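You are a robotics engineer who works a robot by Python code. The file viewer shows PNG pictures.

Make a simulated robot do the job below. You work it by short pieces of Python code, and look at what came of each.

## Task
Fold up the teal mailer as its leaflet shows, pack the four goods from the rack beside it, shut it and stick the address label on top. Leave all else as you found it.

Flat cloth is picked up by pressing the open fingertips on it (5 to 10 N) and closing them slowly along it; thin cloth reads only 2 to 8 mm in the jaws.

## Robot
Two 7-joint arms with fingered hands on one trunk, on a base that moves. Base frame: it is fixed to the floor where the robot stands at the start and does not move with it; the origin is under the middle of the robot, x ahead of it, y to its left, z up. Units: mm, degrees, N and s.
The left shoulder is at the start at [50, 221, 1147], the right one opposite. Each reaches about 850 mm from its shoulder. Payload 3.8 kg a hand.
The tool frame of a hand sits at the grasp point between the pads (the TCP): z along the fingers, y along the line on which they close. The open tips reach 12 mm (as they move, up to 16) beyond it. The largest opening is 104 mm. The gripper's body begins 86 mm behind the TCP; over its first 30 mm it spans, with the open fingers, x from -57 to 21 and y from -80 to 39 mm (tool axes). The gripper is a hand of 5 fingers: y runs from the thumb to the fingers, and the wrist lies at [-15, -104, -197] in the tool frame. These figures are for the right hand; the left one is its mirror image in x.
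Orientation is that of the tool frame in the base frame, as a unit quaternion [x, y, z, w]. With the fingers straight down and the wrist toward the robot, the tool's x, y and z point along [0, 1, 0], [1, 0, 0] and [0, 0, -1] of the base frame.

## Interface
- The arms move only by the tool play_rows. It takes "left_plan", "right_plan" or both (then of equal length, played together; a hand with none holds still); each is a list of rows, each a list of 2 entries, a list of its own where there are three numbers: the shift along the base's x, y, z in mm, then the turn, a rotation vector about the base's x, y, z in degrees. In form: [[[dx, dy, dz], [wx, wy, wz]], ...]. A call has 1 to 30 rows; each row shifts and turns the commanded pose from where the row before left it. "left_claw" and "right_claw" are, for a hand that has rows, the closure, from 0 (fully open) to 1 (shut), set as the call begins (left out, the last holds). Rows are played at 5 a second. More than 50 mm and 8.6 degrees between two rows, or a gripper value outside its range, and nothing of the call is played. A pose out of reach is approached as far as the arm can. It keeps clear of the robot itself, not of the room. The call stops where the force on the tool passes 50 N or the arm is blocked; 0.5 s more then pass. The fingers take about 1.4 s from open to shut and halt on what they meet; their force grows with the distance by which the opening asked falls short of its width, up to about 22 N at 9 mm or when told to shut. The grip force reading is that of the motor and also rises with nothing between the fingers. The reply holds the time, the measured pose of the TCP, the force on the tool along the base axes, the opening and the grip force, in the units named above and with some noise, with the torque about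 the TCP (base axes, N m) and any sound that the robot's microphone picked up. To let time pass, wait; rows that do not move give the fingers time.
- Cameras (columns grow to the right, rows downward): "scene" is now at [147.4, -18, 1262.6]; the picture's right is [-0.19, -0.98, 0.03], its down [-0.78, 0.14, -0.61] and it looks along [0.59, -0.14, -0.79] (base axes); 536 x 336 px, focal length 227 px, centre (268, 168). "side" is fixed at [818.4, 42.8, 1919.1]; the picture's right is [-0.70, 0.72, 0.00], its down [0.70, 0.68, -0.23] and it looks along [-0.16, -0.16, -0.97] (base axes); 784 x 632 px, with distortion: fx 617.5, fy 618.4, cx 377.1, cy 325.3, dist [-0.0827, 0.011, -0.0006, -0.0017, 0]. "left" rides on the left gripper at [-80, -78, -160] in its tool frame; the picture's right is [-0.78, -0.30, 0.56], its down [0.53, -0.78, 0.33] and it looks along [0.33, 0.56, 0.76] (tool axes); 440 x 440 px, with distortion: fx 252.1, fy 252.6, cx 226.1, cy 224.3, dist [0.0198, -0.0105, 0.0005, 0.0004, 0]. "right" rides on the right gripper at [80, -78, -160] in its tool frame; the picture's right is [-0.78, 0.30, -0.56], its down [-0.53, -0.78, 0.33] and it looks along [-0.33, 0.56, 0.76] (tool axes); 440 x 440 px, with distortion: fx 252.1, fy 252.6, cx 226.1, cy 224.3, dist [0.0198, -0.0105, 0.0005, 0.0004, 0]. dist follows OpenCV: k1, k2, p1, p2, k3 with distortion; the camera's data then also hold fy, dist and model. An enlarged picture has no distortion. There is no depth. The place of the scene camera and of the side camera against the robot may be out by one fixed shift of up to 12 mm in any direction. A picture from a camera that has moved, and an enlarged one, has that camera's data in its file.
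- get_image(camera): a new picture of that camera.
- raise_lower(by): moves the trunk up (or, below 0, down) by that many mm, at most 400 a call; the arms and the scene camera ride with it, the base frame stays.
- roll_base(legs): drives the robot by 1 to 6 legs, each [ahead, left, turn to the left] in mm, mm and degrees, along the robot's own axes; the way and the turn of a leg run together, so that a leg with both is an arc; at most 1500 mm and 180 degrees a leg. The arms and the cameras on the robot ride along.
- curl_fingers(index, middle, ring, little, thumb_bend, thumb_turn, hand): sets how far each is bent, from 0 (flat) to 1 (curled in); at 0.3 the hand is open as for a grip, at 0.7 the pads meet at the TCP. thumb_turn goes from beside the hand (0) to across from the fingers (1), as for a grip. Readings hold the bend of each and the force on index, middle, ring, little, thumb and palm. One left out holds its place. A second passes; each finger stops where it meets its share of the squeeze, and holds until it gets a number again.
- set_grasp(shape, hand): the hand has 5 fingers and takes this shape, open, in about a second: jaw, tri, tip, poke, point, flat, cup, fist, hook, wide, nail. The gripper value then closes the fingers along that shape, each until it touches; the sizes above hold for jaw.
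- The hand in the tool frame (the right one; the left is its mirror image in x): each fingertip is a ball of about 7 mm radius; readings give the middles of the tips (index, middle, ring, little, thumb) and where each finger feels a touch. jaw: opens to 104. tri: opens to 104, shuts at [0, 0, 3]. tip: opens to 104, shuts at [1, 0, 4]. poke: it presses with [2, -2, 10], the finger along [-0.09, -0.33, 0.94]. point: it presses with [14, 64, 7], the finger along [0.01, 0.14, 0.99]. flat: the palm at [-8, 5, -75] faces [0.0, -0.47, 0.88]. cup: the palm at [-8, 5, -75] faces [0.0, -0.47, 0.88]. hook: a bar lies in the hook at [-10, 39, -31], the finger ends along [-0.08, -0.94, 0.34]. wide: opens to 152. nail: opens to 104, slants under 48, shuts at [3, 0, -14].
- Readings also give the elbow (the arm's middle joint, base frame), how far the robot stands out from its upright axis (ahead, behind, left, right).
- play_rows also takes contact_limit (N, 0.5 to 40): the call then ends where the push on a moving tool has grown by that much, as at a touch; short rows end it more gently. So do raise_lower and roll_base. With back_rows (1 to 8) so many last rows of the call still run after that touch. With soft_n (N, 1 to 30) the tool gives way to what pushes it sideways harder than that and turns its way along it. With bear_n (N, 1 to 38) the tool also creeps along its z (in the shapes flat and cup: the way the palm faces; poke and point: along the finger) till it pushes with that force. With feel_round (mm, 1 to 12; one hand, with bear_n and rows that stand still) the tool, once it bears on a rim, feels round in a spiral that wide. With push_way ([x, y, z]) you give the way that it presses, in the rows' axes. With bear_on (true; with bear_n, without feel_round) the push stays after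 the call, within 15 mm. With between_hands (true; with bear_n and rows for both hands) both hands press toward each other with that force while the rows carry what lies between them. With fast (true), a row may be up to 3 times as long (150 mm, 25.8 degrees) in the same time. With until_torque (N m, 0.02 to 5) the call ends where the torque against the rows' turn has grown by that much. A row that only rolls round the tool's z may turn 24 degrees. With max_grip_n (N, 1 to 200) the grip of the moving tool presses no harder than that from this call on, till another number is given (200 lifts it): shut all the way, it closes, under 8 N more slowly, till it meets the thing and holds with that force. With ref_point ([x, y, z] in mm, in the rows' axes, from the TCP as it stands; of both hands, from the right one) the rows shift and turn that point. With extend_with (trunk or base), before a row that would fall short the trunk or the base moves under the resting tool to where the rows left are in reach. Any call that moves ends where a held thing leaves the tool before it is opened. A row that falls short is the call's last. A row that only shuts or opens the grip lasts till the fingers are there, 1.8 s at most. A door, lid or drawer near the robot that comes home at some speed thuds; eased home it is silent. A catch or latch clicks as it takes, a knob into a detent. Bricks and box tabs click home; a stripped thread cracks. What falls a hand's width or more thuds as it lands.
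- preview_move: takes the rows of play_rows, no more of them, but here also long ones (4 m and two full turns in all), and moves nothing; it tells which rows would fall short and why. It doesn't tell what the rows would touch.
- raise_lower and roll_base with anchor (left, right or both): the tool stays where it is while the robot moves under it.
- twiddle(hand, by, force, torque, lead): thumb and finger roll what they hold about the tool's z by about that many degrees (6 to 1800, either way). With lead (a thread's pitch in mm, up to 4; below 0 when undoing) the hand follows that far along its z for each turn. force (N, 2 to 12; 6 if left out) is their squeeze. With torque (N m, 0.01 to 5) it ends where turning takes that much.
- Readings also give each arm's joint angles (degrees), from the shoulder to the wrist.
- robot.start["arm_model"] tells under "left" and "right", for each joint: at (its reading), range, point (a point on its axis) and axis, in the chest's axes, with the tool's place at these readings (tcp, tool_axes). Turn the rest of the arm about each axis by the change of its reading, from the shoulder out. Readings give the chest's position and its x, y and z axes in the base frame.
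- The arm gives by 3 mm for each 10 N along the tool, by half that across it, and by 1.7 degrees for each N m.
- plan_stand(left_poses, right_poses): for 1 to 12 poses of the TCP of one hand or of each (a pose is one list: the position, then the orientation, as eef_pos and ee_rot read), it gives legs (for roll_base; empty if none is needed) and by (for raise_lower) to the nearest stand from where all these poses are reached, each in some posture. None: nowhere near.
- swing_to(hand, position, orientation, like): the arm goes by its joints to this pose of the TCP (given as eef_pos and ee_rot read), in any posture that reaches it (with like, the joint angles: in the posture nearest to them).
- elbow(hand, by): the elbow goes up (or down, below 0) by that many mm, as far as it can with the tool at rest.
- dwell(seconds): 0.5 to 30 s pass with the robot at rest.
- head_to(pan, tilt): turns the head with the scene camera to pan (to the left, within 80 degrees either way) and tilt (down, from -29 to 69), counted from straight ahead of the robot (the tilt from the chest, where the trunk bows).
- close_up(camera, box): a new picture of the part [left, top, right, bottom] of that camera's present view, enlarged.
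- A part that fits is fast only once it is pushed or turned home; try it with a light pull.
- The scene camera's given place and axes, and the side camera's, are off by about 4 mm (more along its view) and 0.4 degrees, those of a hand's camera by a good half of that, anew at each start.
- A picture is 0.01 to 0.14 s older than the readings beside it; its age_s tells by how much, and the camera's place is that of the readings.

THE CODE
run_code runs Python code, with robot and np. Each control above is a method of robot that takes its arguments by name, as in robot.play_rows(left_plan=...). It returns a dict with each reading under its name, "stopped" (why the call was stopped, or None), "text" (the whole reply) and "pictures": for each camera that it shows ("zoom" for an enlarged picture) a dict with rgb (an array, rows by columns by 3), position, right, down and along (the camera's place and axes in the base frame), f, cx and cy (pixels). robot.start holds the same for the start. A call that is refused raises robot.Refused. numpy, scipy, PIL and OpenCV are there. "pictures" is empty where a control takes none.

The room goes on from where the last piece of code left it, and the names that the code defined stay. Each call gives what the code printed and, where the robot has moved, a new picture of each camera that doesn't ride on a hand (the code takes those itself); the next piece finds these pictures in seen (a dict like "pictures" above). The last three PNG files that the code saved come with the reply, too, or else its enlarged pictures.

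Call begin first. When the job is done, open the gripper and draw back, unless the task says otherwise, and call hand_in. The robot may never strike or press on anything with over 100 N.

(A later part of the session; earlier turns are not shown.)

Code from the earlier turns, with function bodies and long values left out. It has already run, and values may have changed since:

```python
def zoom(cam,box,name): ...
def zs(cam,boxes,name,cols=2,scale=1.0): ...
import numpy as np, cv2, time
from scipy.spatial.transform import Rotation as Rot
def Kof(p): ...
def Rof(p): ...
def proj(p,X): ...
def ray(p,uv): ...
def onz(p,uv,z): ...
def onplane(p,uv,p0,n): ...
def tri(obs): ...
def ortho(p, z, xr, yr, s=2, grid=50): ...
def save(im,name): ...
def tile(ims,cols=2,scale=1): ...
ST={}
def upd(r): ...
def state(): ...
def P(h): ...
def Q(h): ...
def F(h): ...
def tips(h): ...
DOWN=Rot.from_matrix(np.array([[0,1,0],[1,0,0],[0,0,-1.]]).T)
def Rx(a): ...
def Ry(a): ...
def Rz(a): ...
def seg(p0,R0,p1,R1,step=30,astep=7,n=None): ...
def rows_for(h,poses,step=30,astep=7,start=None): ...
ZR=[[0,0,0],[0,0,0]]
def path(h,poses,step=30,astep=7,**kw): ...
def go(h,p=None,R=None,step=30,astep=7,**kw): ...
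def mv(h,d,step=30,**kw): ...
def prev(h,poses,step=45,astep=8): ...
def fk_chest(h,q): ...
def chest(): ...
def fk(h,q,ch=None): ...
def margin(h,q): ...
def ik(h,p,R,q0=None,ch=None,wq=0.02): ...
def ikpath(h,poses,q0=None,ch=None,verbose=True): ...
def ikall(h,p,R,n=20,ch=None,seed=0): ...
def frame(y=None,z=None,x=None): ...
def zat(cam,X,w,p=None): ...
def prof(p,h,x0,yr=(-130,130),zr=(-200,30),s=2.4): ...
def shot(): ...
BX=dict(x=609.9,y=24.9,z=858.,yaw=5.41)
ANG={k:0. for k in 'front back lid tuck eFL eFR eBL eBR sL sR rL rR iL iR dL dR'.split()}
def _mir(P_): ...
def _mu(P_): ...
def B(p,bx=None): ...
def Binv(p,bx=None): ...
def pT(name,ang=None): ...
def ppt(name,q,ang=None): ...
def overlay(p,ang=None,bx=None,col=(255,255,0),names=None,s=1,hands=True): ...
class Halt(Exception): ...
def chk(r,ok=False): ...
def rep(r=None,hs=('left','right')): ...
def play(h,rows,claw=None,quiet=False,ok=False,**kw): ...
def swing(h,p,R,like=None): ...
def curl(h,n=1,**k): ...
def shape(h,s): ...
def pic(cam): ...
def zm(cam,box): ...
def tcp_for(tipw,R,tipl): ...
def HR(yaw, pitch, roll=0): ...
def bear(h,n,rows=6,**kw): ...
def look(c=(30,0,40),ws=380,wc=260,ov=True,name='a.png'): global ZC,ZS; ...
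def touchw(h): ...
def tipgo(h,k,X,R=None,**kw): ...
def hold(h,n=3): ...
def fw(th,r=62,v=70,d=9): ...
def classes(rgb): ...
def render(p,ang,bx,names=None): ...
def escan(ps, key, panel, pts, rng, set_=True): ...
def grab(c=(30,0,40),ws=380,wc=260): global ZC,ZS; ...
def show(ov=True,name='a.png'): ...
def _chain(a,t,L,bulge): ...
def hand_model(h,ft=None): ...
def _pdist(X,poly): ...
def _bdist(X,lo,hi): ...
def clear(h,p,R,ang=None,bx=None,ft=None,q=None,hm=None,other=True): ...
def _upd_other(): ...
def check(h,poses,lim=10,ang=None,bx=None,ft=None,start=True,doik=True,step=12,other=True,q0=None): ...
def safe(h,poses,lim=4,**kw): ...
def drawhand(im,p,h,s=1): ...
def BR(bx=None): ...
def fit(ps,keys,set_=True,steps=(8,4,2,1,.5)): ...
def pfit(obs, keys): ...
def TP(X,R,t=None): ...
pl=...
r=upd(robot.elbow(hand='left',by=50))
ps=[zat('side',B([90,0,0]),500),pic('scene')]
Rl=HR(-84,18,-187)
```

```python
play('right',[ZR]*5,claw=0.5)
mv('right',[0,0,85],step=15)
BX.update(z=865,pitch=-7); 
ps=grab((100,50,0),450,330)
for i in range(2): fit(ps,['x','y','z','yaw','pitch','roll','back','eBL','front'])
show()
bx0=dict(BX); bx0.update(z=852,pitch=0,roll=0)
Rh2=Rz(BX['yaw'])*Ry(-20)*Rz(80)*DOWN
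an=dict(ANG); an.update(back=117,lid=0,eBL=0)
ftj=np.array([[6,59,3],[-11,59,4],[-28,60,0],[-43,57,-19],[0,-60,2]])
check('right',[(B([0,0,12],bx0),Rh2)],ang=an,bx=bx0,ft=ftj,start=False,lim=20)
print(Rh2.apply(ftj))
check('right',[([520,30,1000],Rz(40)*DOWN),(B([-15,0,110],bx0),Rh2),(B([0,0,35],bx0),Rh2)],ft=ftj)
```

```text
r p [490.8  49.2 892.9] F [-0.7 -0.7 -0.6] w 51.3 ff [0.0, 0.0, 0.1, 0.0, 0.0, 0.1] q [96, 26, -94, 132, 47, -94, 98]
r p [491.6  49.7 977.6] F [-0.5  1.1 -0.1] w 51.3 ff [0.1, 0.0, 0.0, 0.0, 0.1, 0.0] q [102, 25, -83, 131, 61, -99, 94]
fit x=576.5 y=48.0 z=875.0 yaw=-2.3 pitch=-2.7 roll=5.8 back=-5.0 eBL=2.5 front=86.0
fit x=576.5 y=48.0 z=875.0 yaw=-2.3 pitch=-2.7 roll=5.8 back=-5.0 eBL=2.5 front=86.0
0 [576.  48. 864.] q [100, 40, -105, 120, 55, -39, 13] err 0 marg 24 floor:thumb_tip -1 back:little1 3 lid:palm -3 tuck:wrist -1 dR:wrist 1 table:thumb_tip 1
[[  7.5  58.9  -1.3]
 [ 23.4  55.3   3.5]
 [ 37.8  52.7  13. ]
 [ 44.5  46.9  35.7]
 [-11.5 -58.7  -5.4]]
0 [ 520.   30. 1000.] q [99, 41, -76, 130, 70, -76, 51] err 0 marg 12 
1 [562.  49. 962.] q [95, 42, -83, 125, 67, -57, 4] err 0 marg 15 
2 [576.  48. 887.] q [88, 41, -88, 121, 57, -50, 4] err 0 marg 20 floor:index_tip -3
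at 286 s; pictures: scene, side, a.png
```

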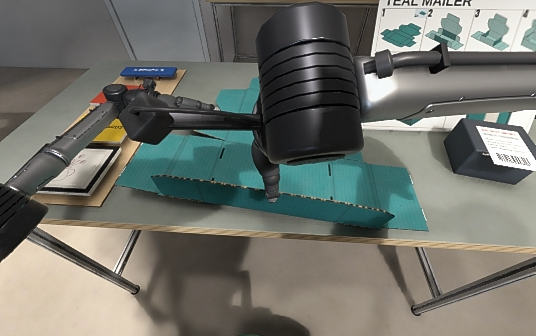

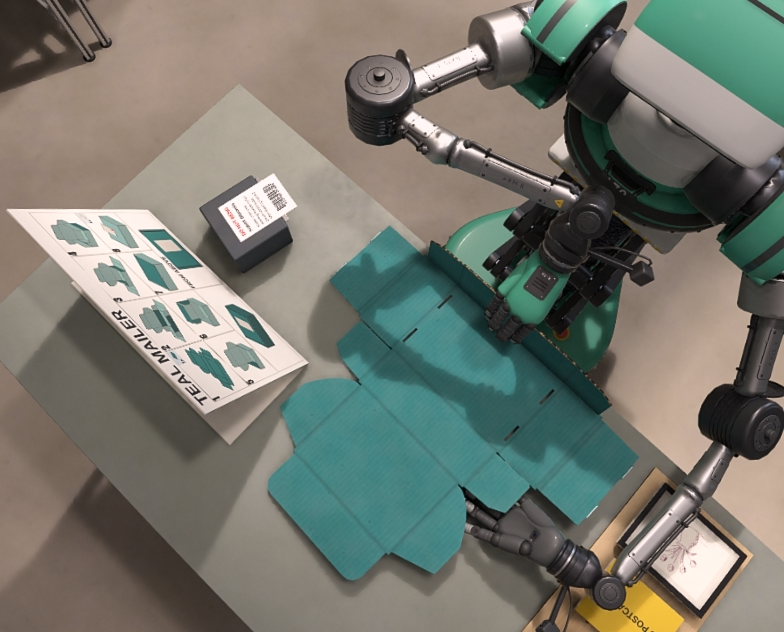

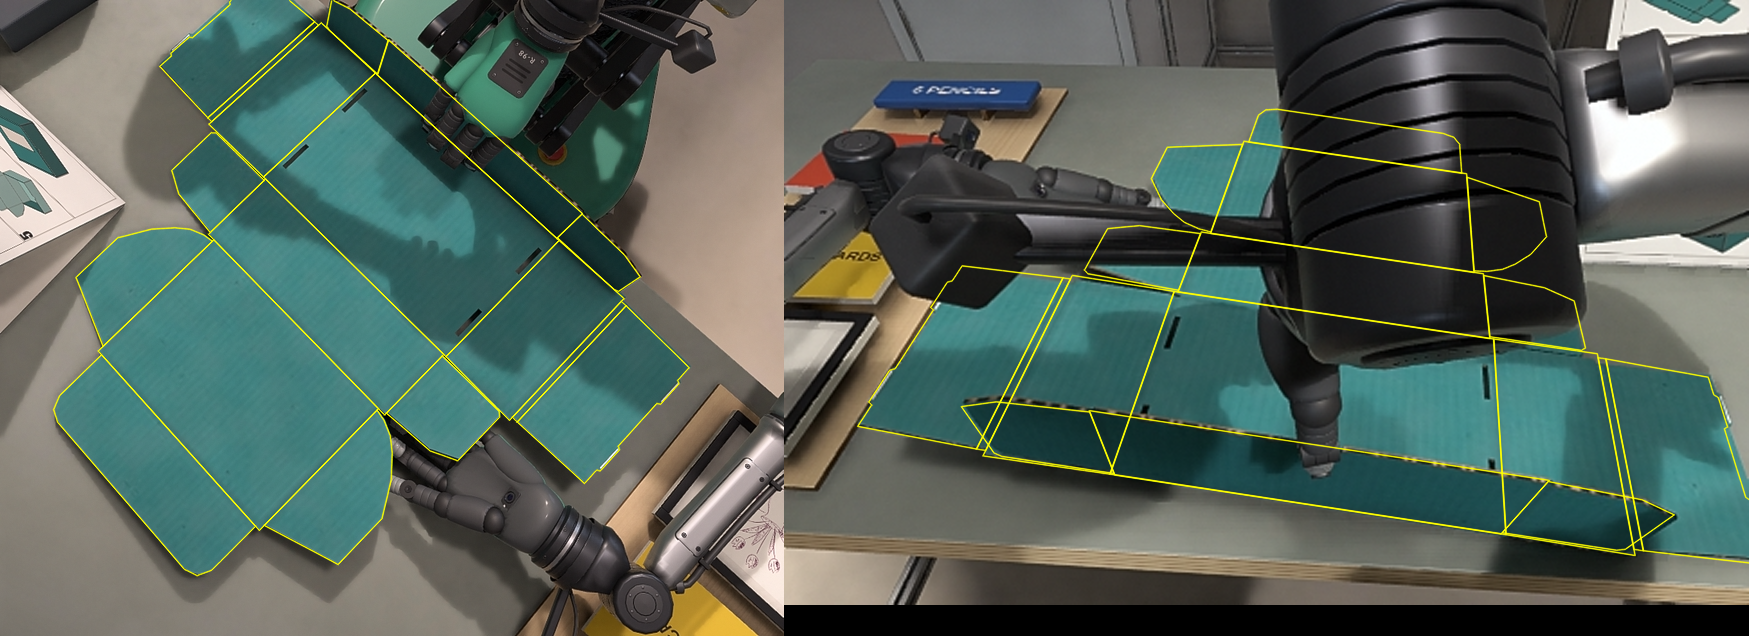

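```python
def level(R,a,b):
    # turn about a horizontal axis so that tool points a and b are equally high
    d=R.apply(np.array(a,float)-np.array(b,float)); ax=np.cross(d,[0,0,1.]); ax/=np.linalg.norm(ax)
    return Rot.from_rotvec(-ax*np.arcsin(d[2]/np.linalg.norm(d)))*R
Rh2=level(Rz(-2)*Ry(-27)*Rz(86)*DOWN,[6,59,3],[0,-60,1]); print(Rh2.apply(ftj))
check('right',[(B([-3,0,10],bx0),Rh2)],ang=an,bx=bx0,ft=ftj,start=False,lim=20)
path('right',[([520,30,1010],Rz(40)*DOWN),(B([-5,5,110],bx0),Rh2)],claw=0)
go('right',B([0,5,50],bx0),Rh2,step=15)
r=go('right',B([0,5,6],bx0),Rh2,step=3,contact_limit=10,ok=True)
bear('right',15,push_way=[0,0,-1]); rep(); print(tips('right'))
BX.update(z=852,pitch=0,roll=0); ANG.update(back=15,eBL=10)
ps=grab((100,50,0),450,330)
fit(ps,['x','y','yaw','back','lid','eBL']); show()
```

```text
[[  1.8  59.3  -3.2]
 [ 17.3  57.5   3.6]
 [ 30.6  56.8  14.9]
 [ 35.   52.4  38.5]
 [ -4.9 -59.7  -4. ]]
0 [574.  48. 862.] q [109, 38, -115, 123, 46, -34, 18] err 0 marg 21 floor:thumb_tip -2 front:thumb0 18 back:little2 16 lid:palm 13 tuck:wrist 16 dR:wrist 17 table:thumb_tip 0
r p [573.2  54.4 962.4] F [ 0.4 -0.2  0.1] w 94.7 ff [0.0, 0.0, 0.0, 0.1, 0.1, 0.1] q [96, 41, -84, 125, 64, -54, -2]
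r p [575.6  51.7 902.4] F [ 0.2  0.1 -0.5] w 94.7 ff [0.1, 0.0, 0.0, 0.0, 0.1, 0.0] q [91, 41, -90, 124, 56, -50, -1]
STOPPED: stopped in row 15 (right hand): the force on the tool changed by as much as was asked; the commanded pose now lies on the row's line, as far along as the tool got
  > stopped in row 15 (right hand): the force on the tool changed by as much as was asked; the commanded pose now lies on the row's line, as far along as the tool got
r p [577.8  53.6 872. ] F [ 0.2 -1.6  5. ] w 95.9 ff [2.4, 0.0, 0.0, 0.0, 2.5, 0.0] q [87, 41, -91, 122, 50, -48, 0]
r p [577.7  55.1 864.3] F [ 0.5 -0.7 10.2] w 93.2 ff [4.7, 0.0, 0.1, 0.1, 6.0, 0.0] q [86, 40, -91, 122, 49, -47, 0]
l p [755.2 200.7 956.3] F [ 1.4  1.8 -3.7] w 96.1 ff [0.5, 2.0, 2.9, 1.1, 0.0, 0.0] q [60, 37, -41, 51, 138, -81, 93]
r p [577.7  55.1 864.3] F [ 0.5 -0.7 10.2] w 93.2 ff [4.7, 0.0, 0.1, 0.1, 6.0, 0.0] q [86, 40, -91, 122, 49, -47, 0]
[[579.7 110.  860.2]
 [595.8 112.9 867.6]
 [608.9 112.  878.8]
 [612.4 107.2 903.4]
 [572.5  -4.  861.9]]
fit x=579.5 y=42.5 yaw=-3.9 back=9.0 lid=-0.5 eBL=61.5
at 296 s; pictures: scene, side, a.png
```

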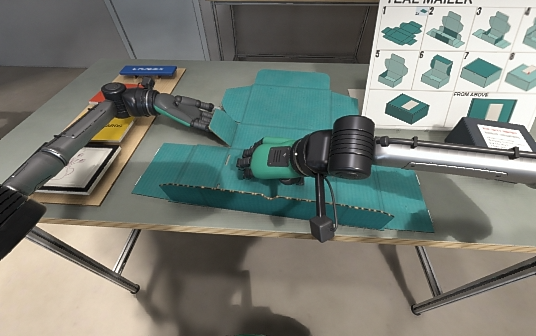

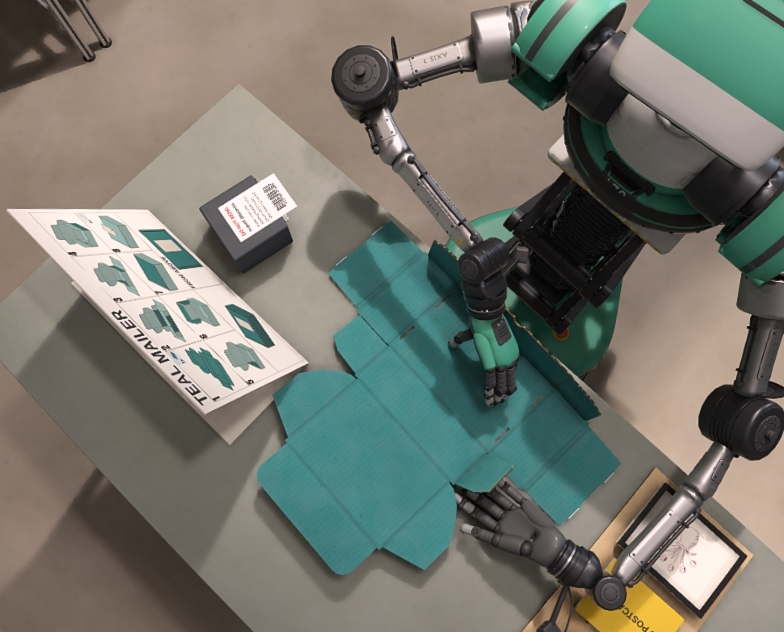

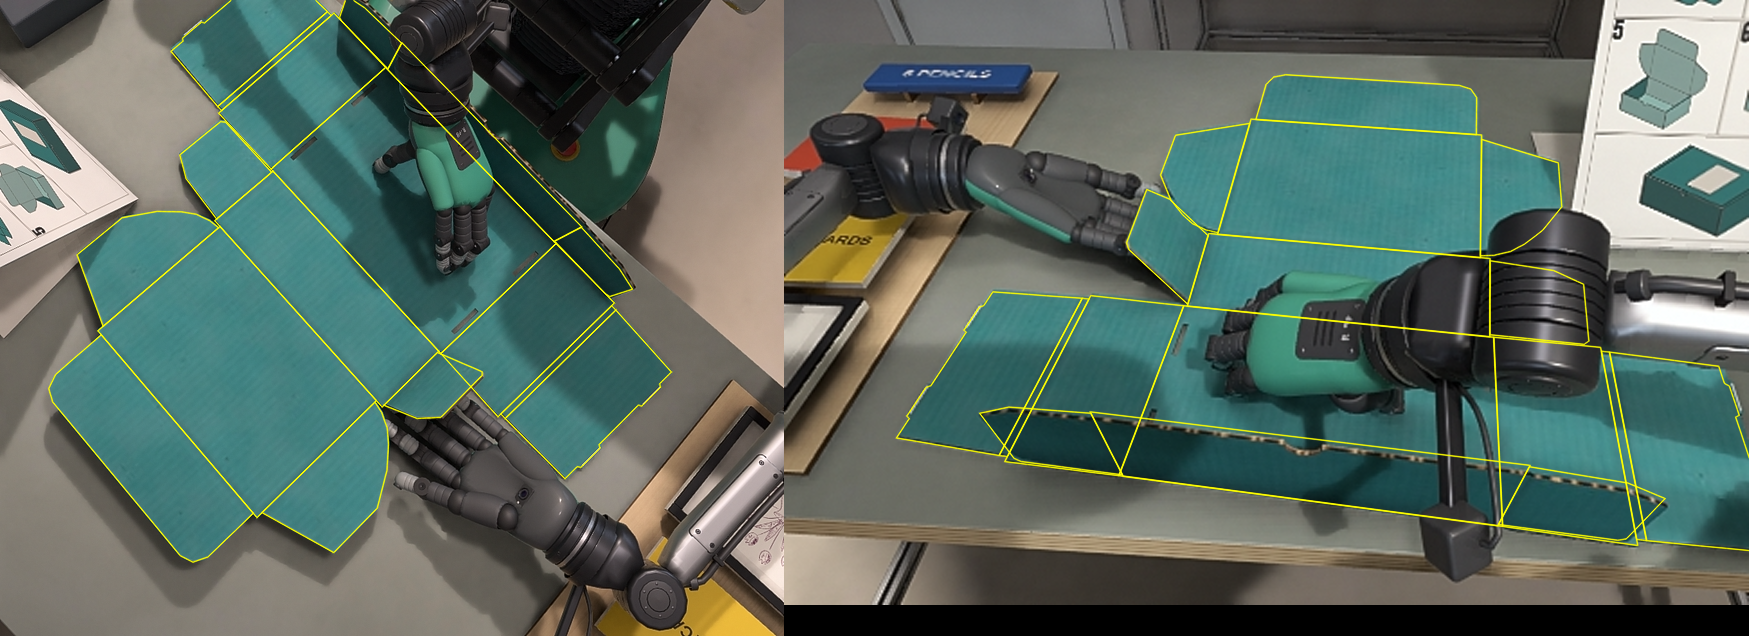

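```python
def touch(h):
    t=ST.get(h+'_touch') or []
    return {['ix','mid','ring','lit','th','palm'][i]:np.round(Binv(P(h)+Q(h).apply(x))).tolist() for i,x in enumerate(t) if x is not None}
hold('left'); print(touch('left')); print(Binv(tips('left')))
Lp=pic('left'); save(tile([overlay(Lp),zat('left',B([160,120,10]),150,p=Lp)],2,2),'b.png')
```

```text
{'mid': [155.0, 133.0, -1.0], 'ring': [130.0, 130.0, 13.0]}
[[172.7 142.7  10.3]
 [152.5 129.3   6.1]
 [129.1 133.   12.1]
 [104.8 149.3  26.6]
 [195.5 188.6  28.5]]
at 299 s; pictures: scene, side, b.png
```

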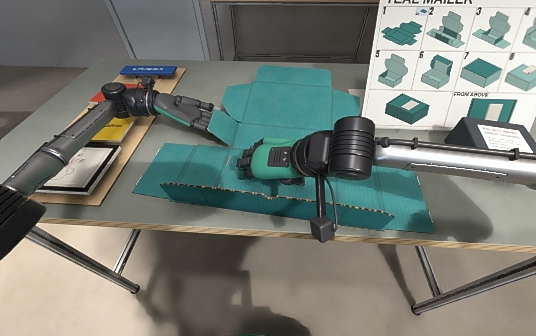

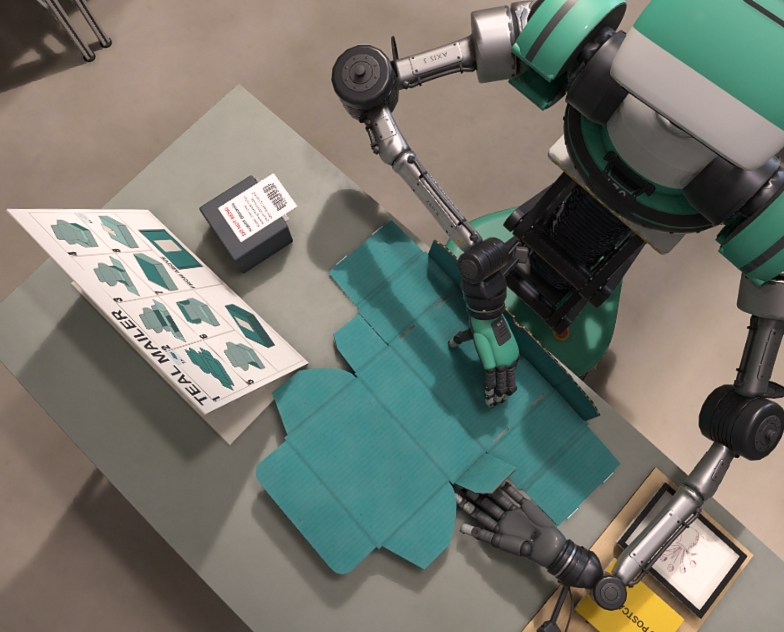

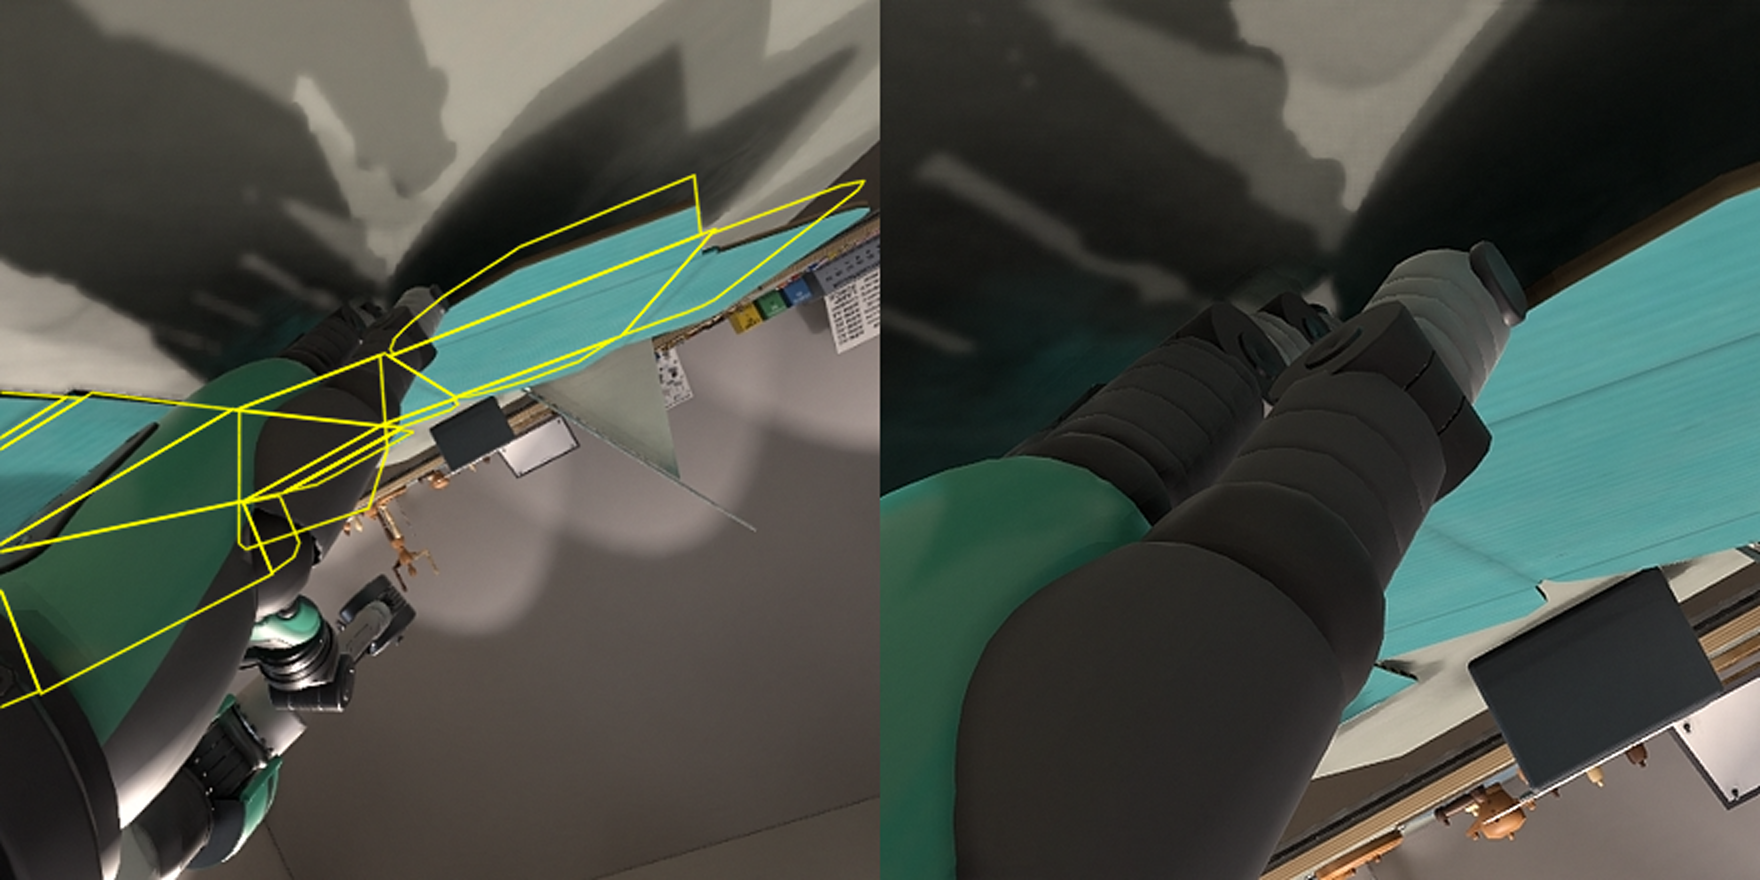

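```python
ANG.update(back=11)
Rl=HR(-84,17,-176)
pl=[TP(B([188,130,9]),Rl),TP(B([192,98,13]),Rl)]
check('left',pl,lim=8)
path('left',pl[:1],step=5,astep=2); hold('left'); print(touch('left')); print(Binv(tips('left')))
path('left',pl[1:],step=4,astep=2); hold('left'); print(touch('left')); print(Binv(tips('left'))); rep()
ps=grab((100,50,0),450,330)
fit(ps,['x','y','yaw','back','lid','eBL','dL']); show()
```

```text
0 [777. 200. 961.] q [73, 25, -43, 21, 135, -93, 75] err 0 marg 19 back:ring_tip 2 lid:middle_tip 8 eBL:ring_tip 0 dL:index2 -9 table:middle_tip 2
1 [778. 167. 965.] q [69, 26, -43, 32, 135, -87, 79] err 0 marg 28 back:ring2 -6 lid:middle2 -9 eBL:little2 -6 dL:middle2 -9 table:middle_tip 6
l p [775.1 199.  961.1] F [-2.   1.  -2.1] w 0.0 ff [0.9, 1.9, 0.5, 0.0, 0.0, 0.1] q [72, 26, -43, 24, 134, -93, 77]
{'ix': [201.0, 161.0, 24.0]}
[[206.4 142.8  12.9]
 [185.8 128.9   7.1]
 [161.4 133.2  10.6]
 [136.3 151.2  21.3]
 [227.6 185.5  37.1]]
l p [780.3 168.5 966.4] F [ 3.   6.  -3.1] w 96.0 ff [2.3, 0.0, 4.3, 0.3, 1.7, 0.0] q [69, 26, -42, 32, 133, -87, 79]
{'ix': [209.0, 134.0, 31.0], 'ring': [169.0, 101.0, 18.0], 'th': [244.0, 151.0, 46.0]}
[[214.  111.8  20.8]
 [195.2  99.8  12.6]
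 [172.4 104.1  15.7]
 [145.  123.3  26.6]
 [235.7 156.1  44.9]]
l p [780.2 168.  966. ] F [ 2.1  5.2 -5.2] w 96.0 ff [2.3, 0.0, 4.8, 0.1, 1.9, 0.1] q [69, 26, -42, 32, 133, -87, 79]
r p [577.6  52.7 864.8] F [-1.3 -4.5 15.3] w 92.3 ff [9.1, 0.0, 0.1, 0.1, 6.9, 0.0] q [86, 41, -91, 122, 48, -47, 0]
fit x=577.5 y=31.5 yaw=-10.2 back=11.0 lid=-1.0 eBL=49.5 dL=12.0
at 308 s; pictures: scene, side, a.png
```

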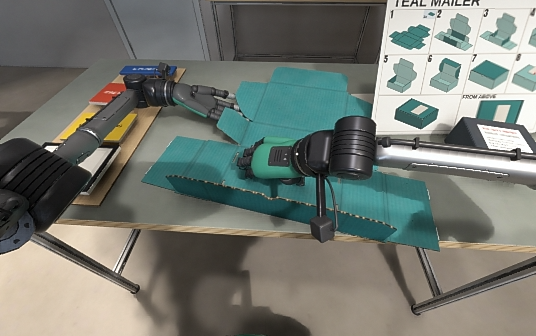

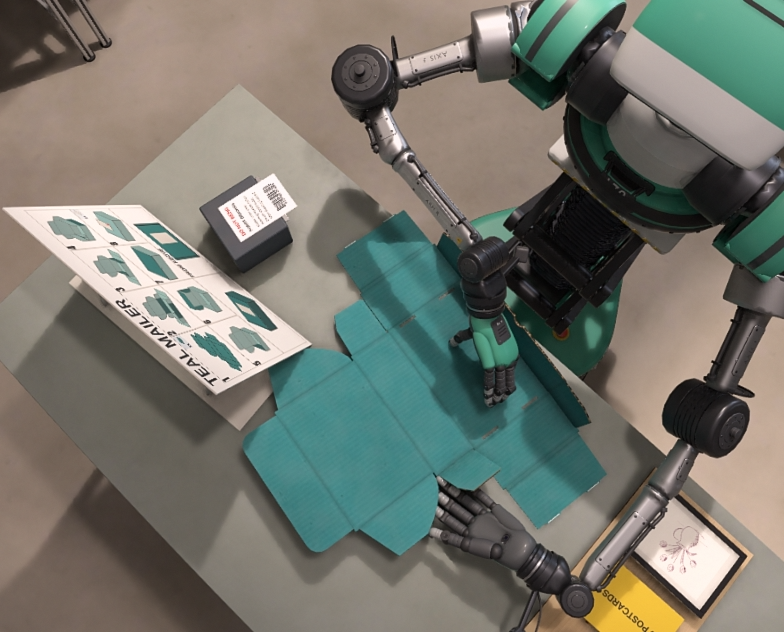

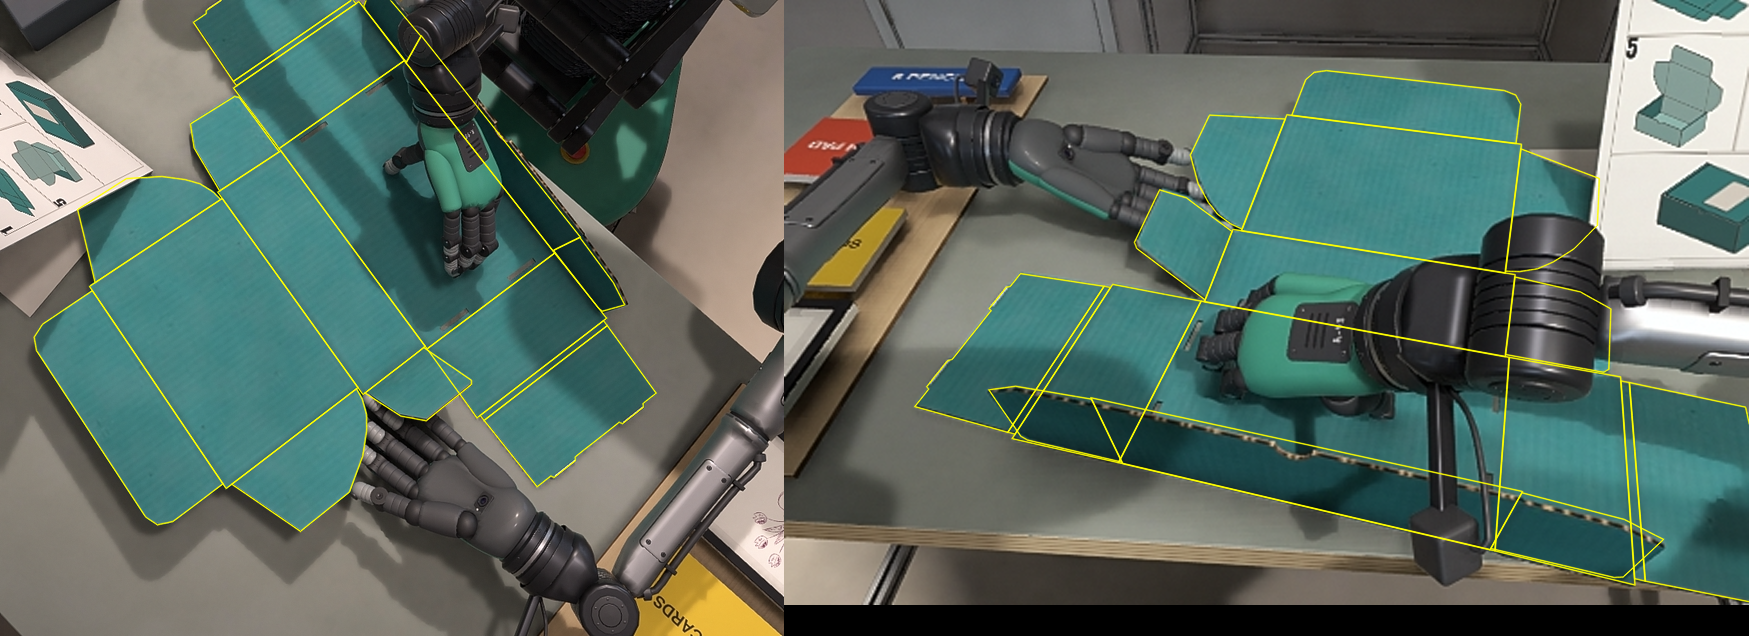

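```python
S=pic('side'); print('leaflet feet now',onz(S,[[311,346],[241,430]],851),'before',[775.1,-166.9],[957.8,-161.7])
def both(pl,pr,n,**kw):
    a=seg(P('left'),Q('left'),pl[0],pl[1],n=n); b=seg(P('right'),Q('right'),pr[0],pr[1],n=n)
    r=upd(robot.play_rows(left_plan=a+[ZR],right_plan=b+[ZR],**kw)); chk(r); return r
def turn(h,c,a,d=(0,0,0)): return (c+Rz(a).apply(P(h)-c)+d,Rz(a)*Q(h))
for i in range(2):
    c=B([-82,0,0])
    both(turn('left',c,3,(0,2,0)),turn('right',c,3,(0,2,0)),6); rep()
    ps=grab((100,50,0),450,330); fit(ps,['x','y','yaw','back','eBL','dL']); print(touch('left'))
show()
```

```text
leaflet feet now [[ 747.8 -184.7  851. ]
 [ 934.2 -166.7  851. ]] before [775.1, -166.9] [957.8, -161.7]
l p [772.5 182.9 967.1] F [-0.4  0.7 -3. ] w 96.0 ff [1.2, 0.5, 1.1, 0.0, 0.0, 0.1] q [64, 31, -40, 42, 134, -83, 82]
r p [576.6  57.7 864.9] F [-1.3 -4.3 13.9] w 92.3 ff [7.5, 0.1, 0.0, 0.0, 6.3, 0.1] q [86, 40, -91, 121, 52, -45, -4]
fit x=576.0 y=33.0 yaw=-9.7 back=11.0 eBL=45.0 dL=12.5
{'ix': [192.0, 164.0, 27.0], 'mid': [175.0, 146.0, 22.0], 'ring': [152.0, 138.0, 23.0]}
l p [763.6 199.2 966.7] F [ 0.2 -0.3 -2.6] w 0.0 ff [1.3, 0.0, 0.0, 0.2, 0.0, 0.1] q [58, 36, -37, 51, 136, -78, 84]
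r p [575.8  65.  866.2] F [-1.8 -3.3 13. ] w 90.8 ff [6.9, 0.0, 0.0, 0.1, 6.4, 0.0] q [87, 40, -92, 119, 56, -43, -9]
fit x=576.5 y=35.5 yaw=-8.6 back=10.0 eBL=36.5 dL=9.5
{'ix': [189.0, 163.0, 25.0]}
at 316 s; pictures: scene, side, a.png
```

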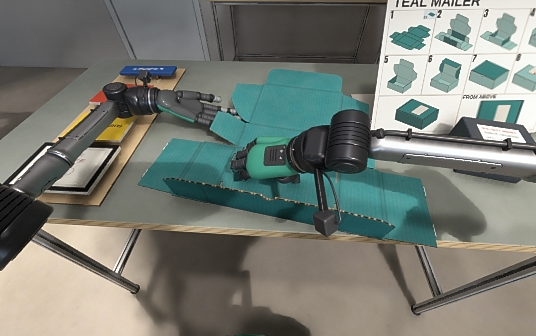

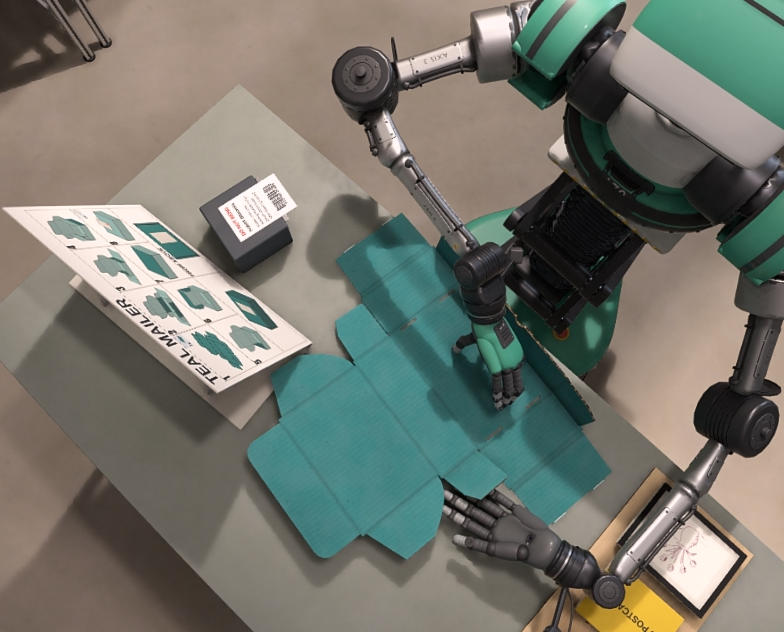

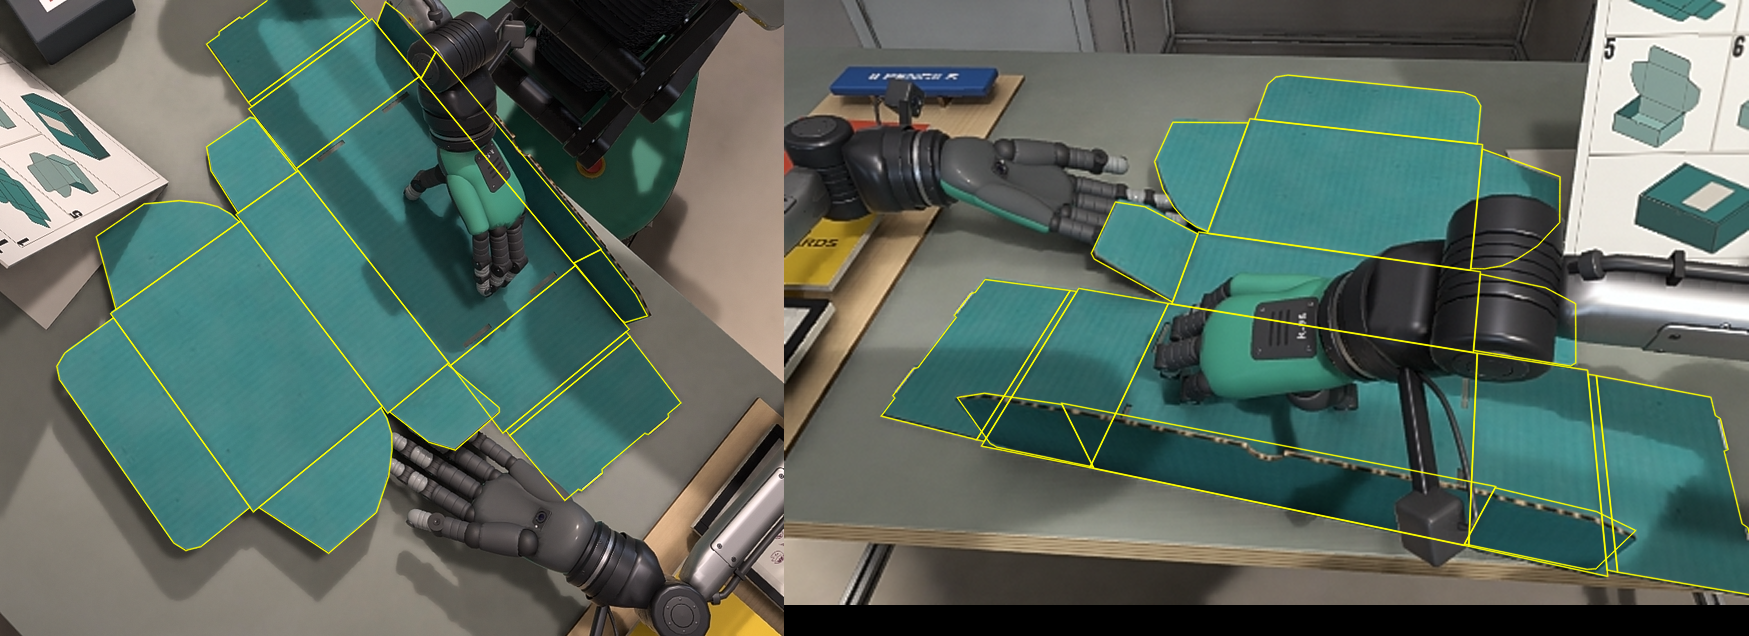

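```python
mv('left',[-8,55,0],step=8)
mv('left',[-20,30,40],step=15)
mv('right',[0,0,30],step=10)
go('right',P('right')+[0,-10,90],None)
BX.update(z=852); ANG.update(back=0,dL=0)
ps=grab((100,50,0),450,330); fit(ps,['x','y','yaw','back','eBL','dL','front']); show()
Rp_=Rz(BX['yaw']+5)*DOWN
uf=-83.3-38/np.tan(np.radians(ANG['front'])); print(uf)
check('right',[([530,30,1000],Rz(40)*DOWN),(B([uf-2,0,125]),Rp_),(B([uf,0,36]),Rp_)],ft=ftj*[1,.55,1])
```

```text
l p [757.  253.7 967. ] F [-0.6 -0.5 -0.1] w 0.0 ff [0.1, 0.0, 0.0, 0.0, 0.0, 0.0] q [61, 38, -38, 42, 138, -86, 81]
l p [ 739.3  284.3 1007.8] F [ 0.   0.7 -0.6] w 0.0 ff [0.1, 0.1, 0.0, 0.0, 0.0, 0.0] q [59, 45, -35, 52, 140, -86, 86]
r p [576.1  65.7 888.3] F [-0.6  0.2  1.1] w 101.6 ff [0.1, 0.1, 0.0, 0.0, 0.0, 0.0] q [89, 40, -90, 120, 59, -45, -9]
r p [577.9  53.1 979.5] F [-0.6  0.9 -0.8] w 102.5 ff [0.0, 0.0, 0.0, 0.0, 0.1, 0.0] q [98, 42, -84, 122, 75, -52, -14]
fit x=576.5 y=36.0 yaw=-8.8 back=0.5 eBL=38.0 dL=1.5 front=84.0
-87.2939609400957
0 [ 530.   30. 1000.] q [102, 41, -79, 128, 72, -74, 50] err 0 marg 16 
1 [488.  50. 977.] q [111, 22, -89, 130, 67, -101, 109] err 0 marg 13 
2 [490.  49. 888.] q [104, 20, -101, 129, 53, -95, 114] err 0 marg 14
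at 324 s; pictures: scene, side, a.png
```

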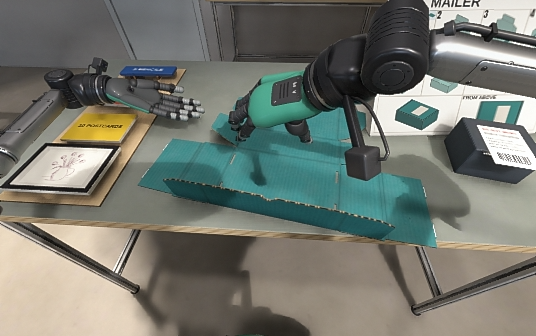

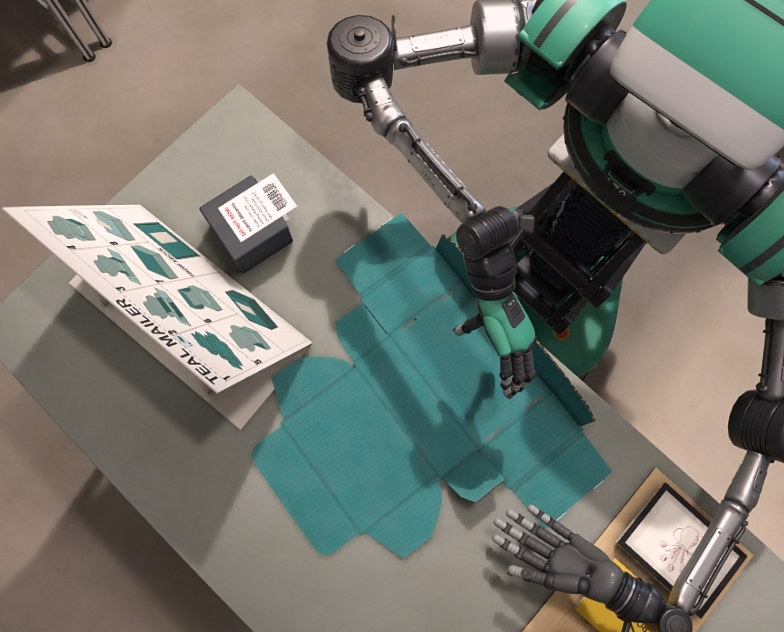

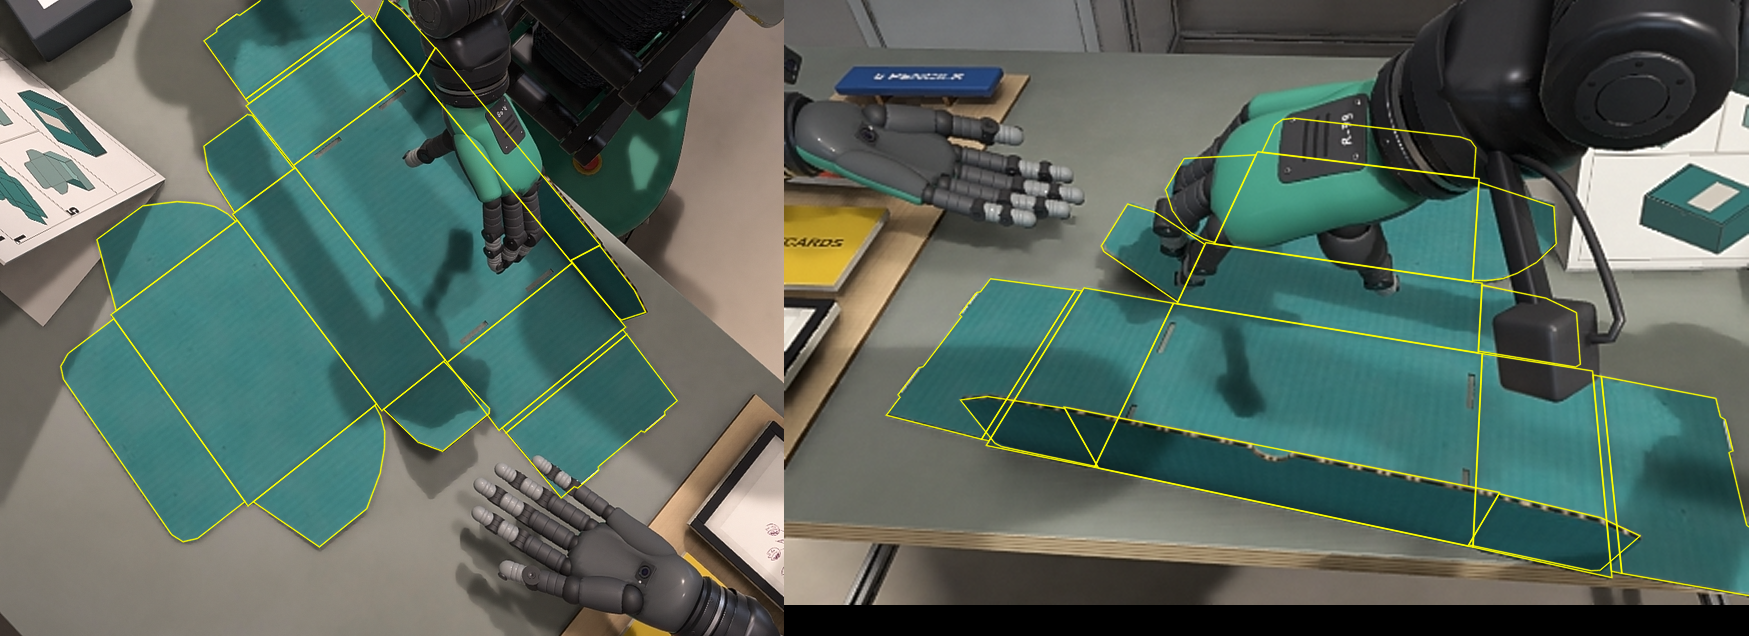

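```python
mv('left',[-20,40,60],step=20,quiet=True)
path('right',[([530,30,1000],Rz(40)*DOWN),(B([uf-2,0,125]),Rp_)],claw=0.5,quiet=True)
go('right',B([uf,0,36]),Rp_,step=15); print(Binv(P('right')))
play('right',[ZR]*8,claw=1,max_grip_n=200)
go('right',P('right')+[0,0,6],Rz(20)*Q('right'),step=3,astep=1.2); hold('right'); rep()
BX['yaw']+=10; BX['y']+=15
ps=grab((100,50,0),450,330); fit(ps,['x','y','yaw']); show()
```

```text
r p [491.2  48.6 888. ] F [ 0.4  0.  -0.2] w 51.9 ff [0.0, 0.1, 0.0, 0.0, 0.0, 0.1] q [106, 20, -102, 130, 55, -94, 115]
[-86.2  -0.5  36. ]
r p [490.9  49.8 889.1] F [ 0.1  0.  -0.9] w 0.1 ff [12.5, 4.6, 4.7, 0.0, 21.8, 0.0] q [106, 20, -102, 130, 55, -94, 115]
r p [490.7  46.  895.1] F [-0.2 -0.7 -0.3] w 0.1 ff [15.3, 3.3, 1.7, 0.1, 20.3, 0.0] q [108, 29, -103, 134, 52, -80, 96]
l p [ 717.2  324.  1066.2] F [-0.2  0.   0.8] w 0.0 ff [0.1, 0.1, 0.0, 0.0, 0.1, 0.0] q [60, 53, -33, 57, 144, -88, 93]
r p [490.8  46.2 895.4] F [-0.3 -0.1 -0.6] w 0.1 ff [15.3, 3.7, 1.9, 0.1, 20.9, 0.0] q [108, 29, -103, 134, 52, -80, 96]
fit x=571.5 y=50.0 yaw=1.9
at 340 s; pictures: scene, side, a.png
```

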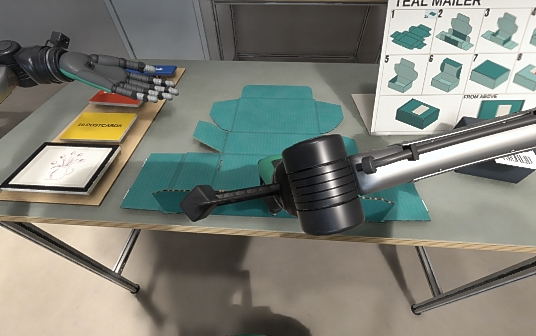

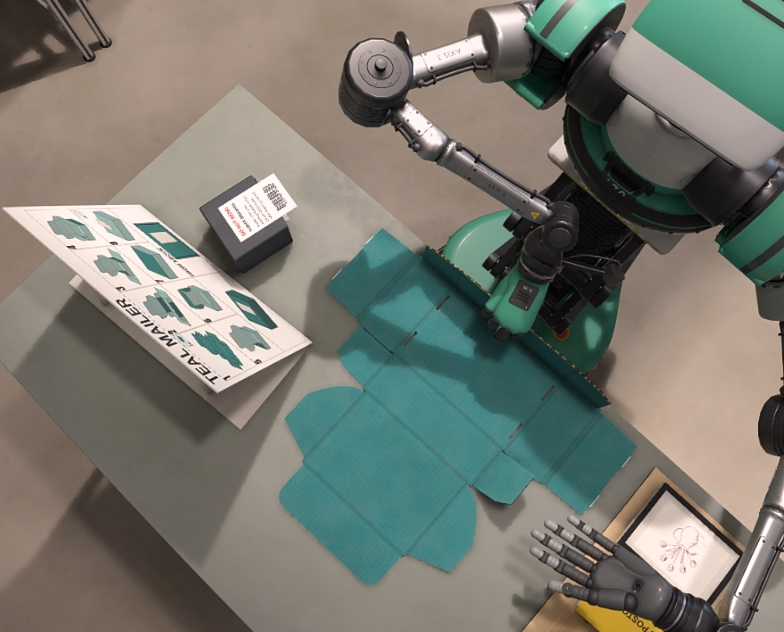

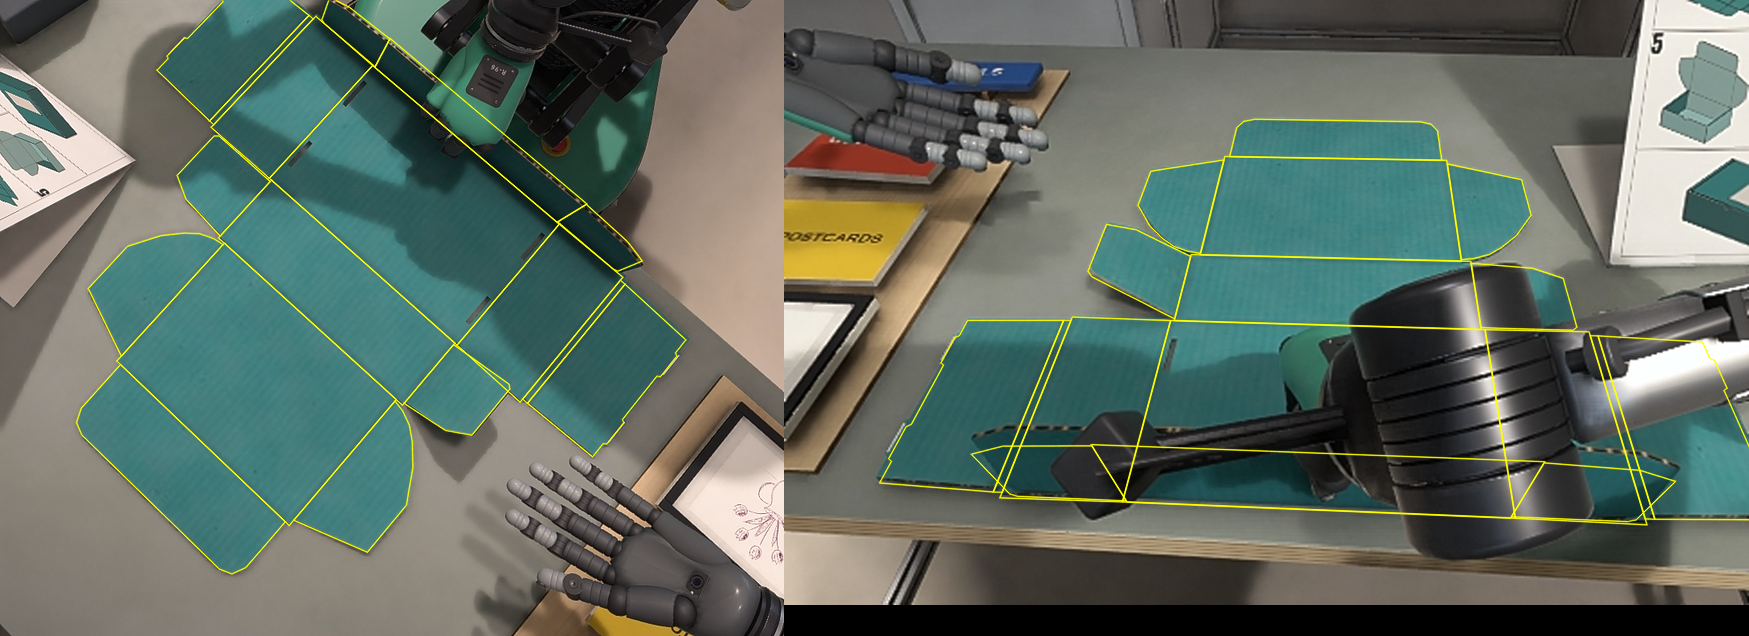

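```python
p0=P('right'); R0=Q('right')
path('right',[(p0+[2,3,20],Rz(3)*R0),(p0+[4,3,112],Rz(3)*R0)],step=8,astep=0.7); hold('right')
curl('left',3,index=0.08,middle=0.08,ring=0.08,little=0.03,thumb_bend=0,thumb_turn=0); print(ST['left_bend'],ST['left_fingertips'])
BX.update(z=943,pitch=14,y=BX['y']+8,yaw=5); ANG.update(back=1,lid=1,front=82)
ps=[zat('side',B([90,0,0]),500),pic('scene')]
fit(ps,['x','y','z','yaw','pitch','roll','eBL'])
save(overlay(ps[0]),'a.png')
MT=np.array(ST['left_fingertips'][1])
bx0=dict(BX); bx0.update(z=852,pitch=0,roll=0,x=BX['x']+2)
for yw,pt,ro,X in [(-80,20,-180,[160,80,14]),(-80,18,-180,[165,80,16]),(-80,22,-180,[165,80,12]),(-80,20,-175,[170,80,14])]:
    R_=HR(yw,pt,ro); print(yw,pt,ro,X); check('left',[TP(B(X,bx0),R_)],lim=15,start=False)
    an=dict(ANG); an.update(back=20,lid=0); check('left',[TP(B(X,bx0),R_)],lim=10,start=False,bx=bx0,ang=an,doik=False)
```

```text
r p [ 492.8   50.5 1008.9] F [ 0.9 -0.4 -0.5] w 0.1 ff [14.6, 4.4, 2.4, 0.1, 21.4, 0.0] q [119, 31, -89, 132, 73, -82, 84]
[0.08, 0.08, 0.08, 0.0, 0.0, 0.03] [[-10.4, 87.8, -14.6], [10.8, 96.0, -9.0], [30.3, 89.3, -14.3], [53.6, 75.0, -34.7], [-106.2, -47.3, -90.3]]
fit x=567.5 y=59.5 z=947.0 yaw=6.5 pitch=15.5 roll=-0.3 eBL=40.5
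-80 20 -180 [160, 80, 14]
0 [723. 198. 954.] q [51, 46, -39, 68, 139, -72, 91] err 0 marg 25 lid:index1 11 dL:index0 4 table:middle_tip 8 goods:wrist 14
0 [723. 198. 954.]  back:ring2 -9 lid:middle1 -4 eBL:ring1 -9 dL:index0 -8 table:middle_tip 8
-80 18 -180 [165, 80, 16]
0 [728. 201. 955.] q [51, 44, -38, 65, 140, -73, 89] err 0 marg 24 lid:index1 10 dL:index0 3 table:middle_tip 10 goods:wrist 7
0 [728. 201. 955.]  back:ring2 -9 lid:middle1 -4 eBL:little1 -8 dL:middle1 -6 goods:wrist 7
-80 22 -180 [165, 80, 12]
0 [729. 195. 953.] q [53, 45, -40, 67, 137, -72, 92] err 0 marg 27 lid:index1 10 dL:index0 1 table:middle_tip 6
0 [729. 195. 953.]  back:ring1 -9 lid:middle1 -3 eBL:little1 -9 dL:index0 -8 table:middle_tip 6
-80 20 -175 [170, 80, 14]
0 [727. 198. 955.] q [53, 43, -39, 64, 138, -75, 86] err 0 marg 26 lid:index1 7 dL:index0 -2 table:middle_tip 8 goods:wrist 14
0 [727. 198. 955.]  back:little2 -9 lid:middle1 -2 eBL:ring1 -8 dL:index0 -7 table:middle_tip 8
at 347 s; pictures: scene, side, a.png
```

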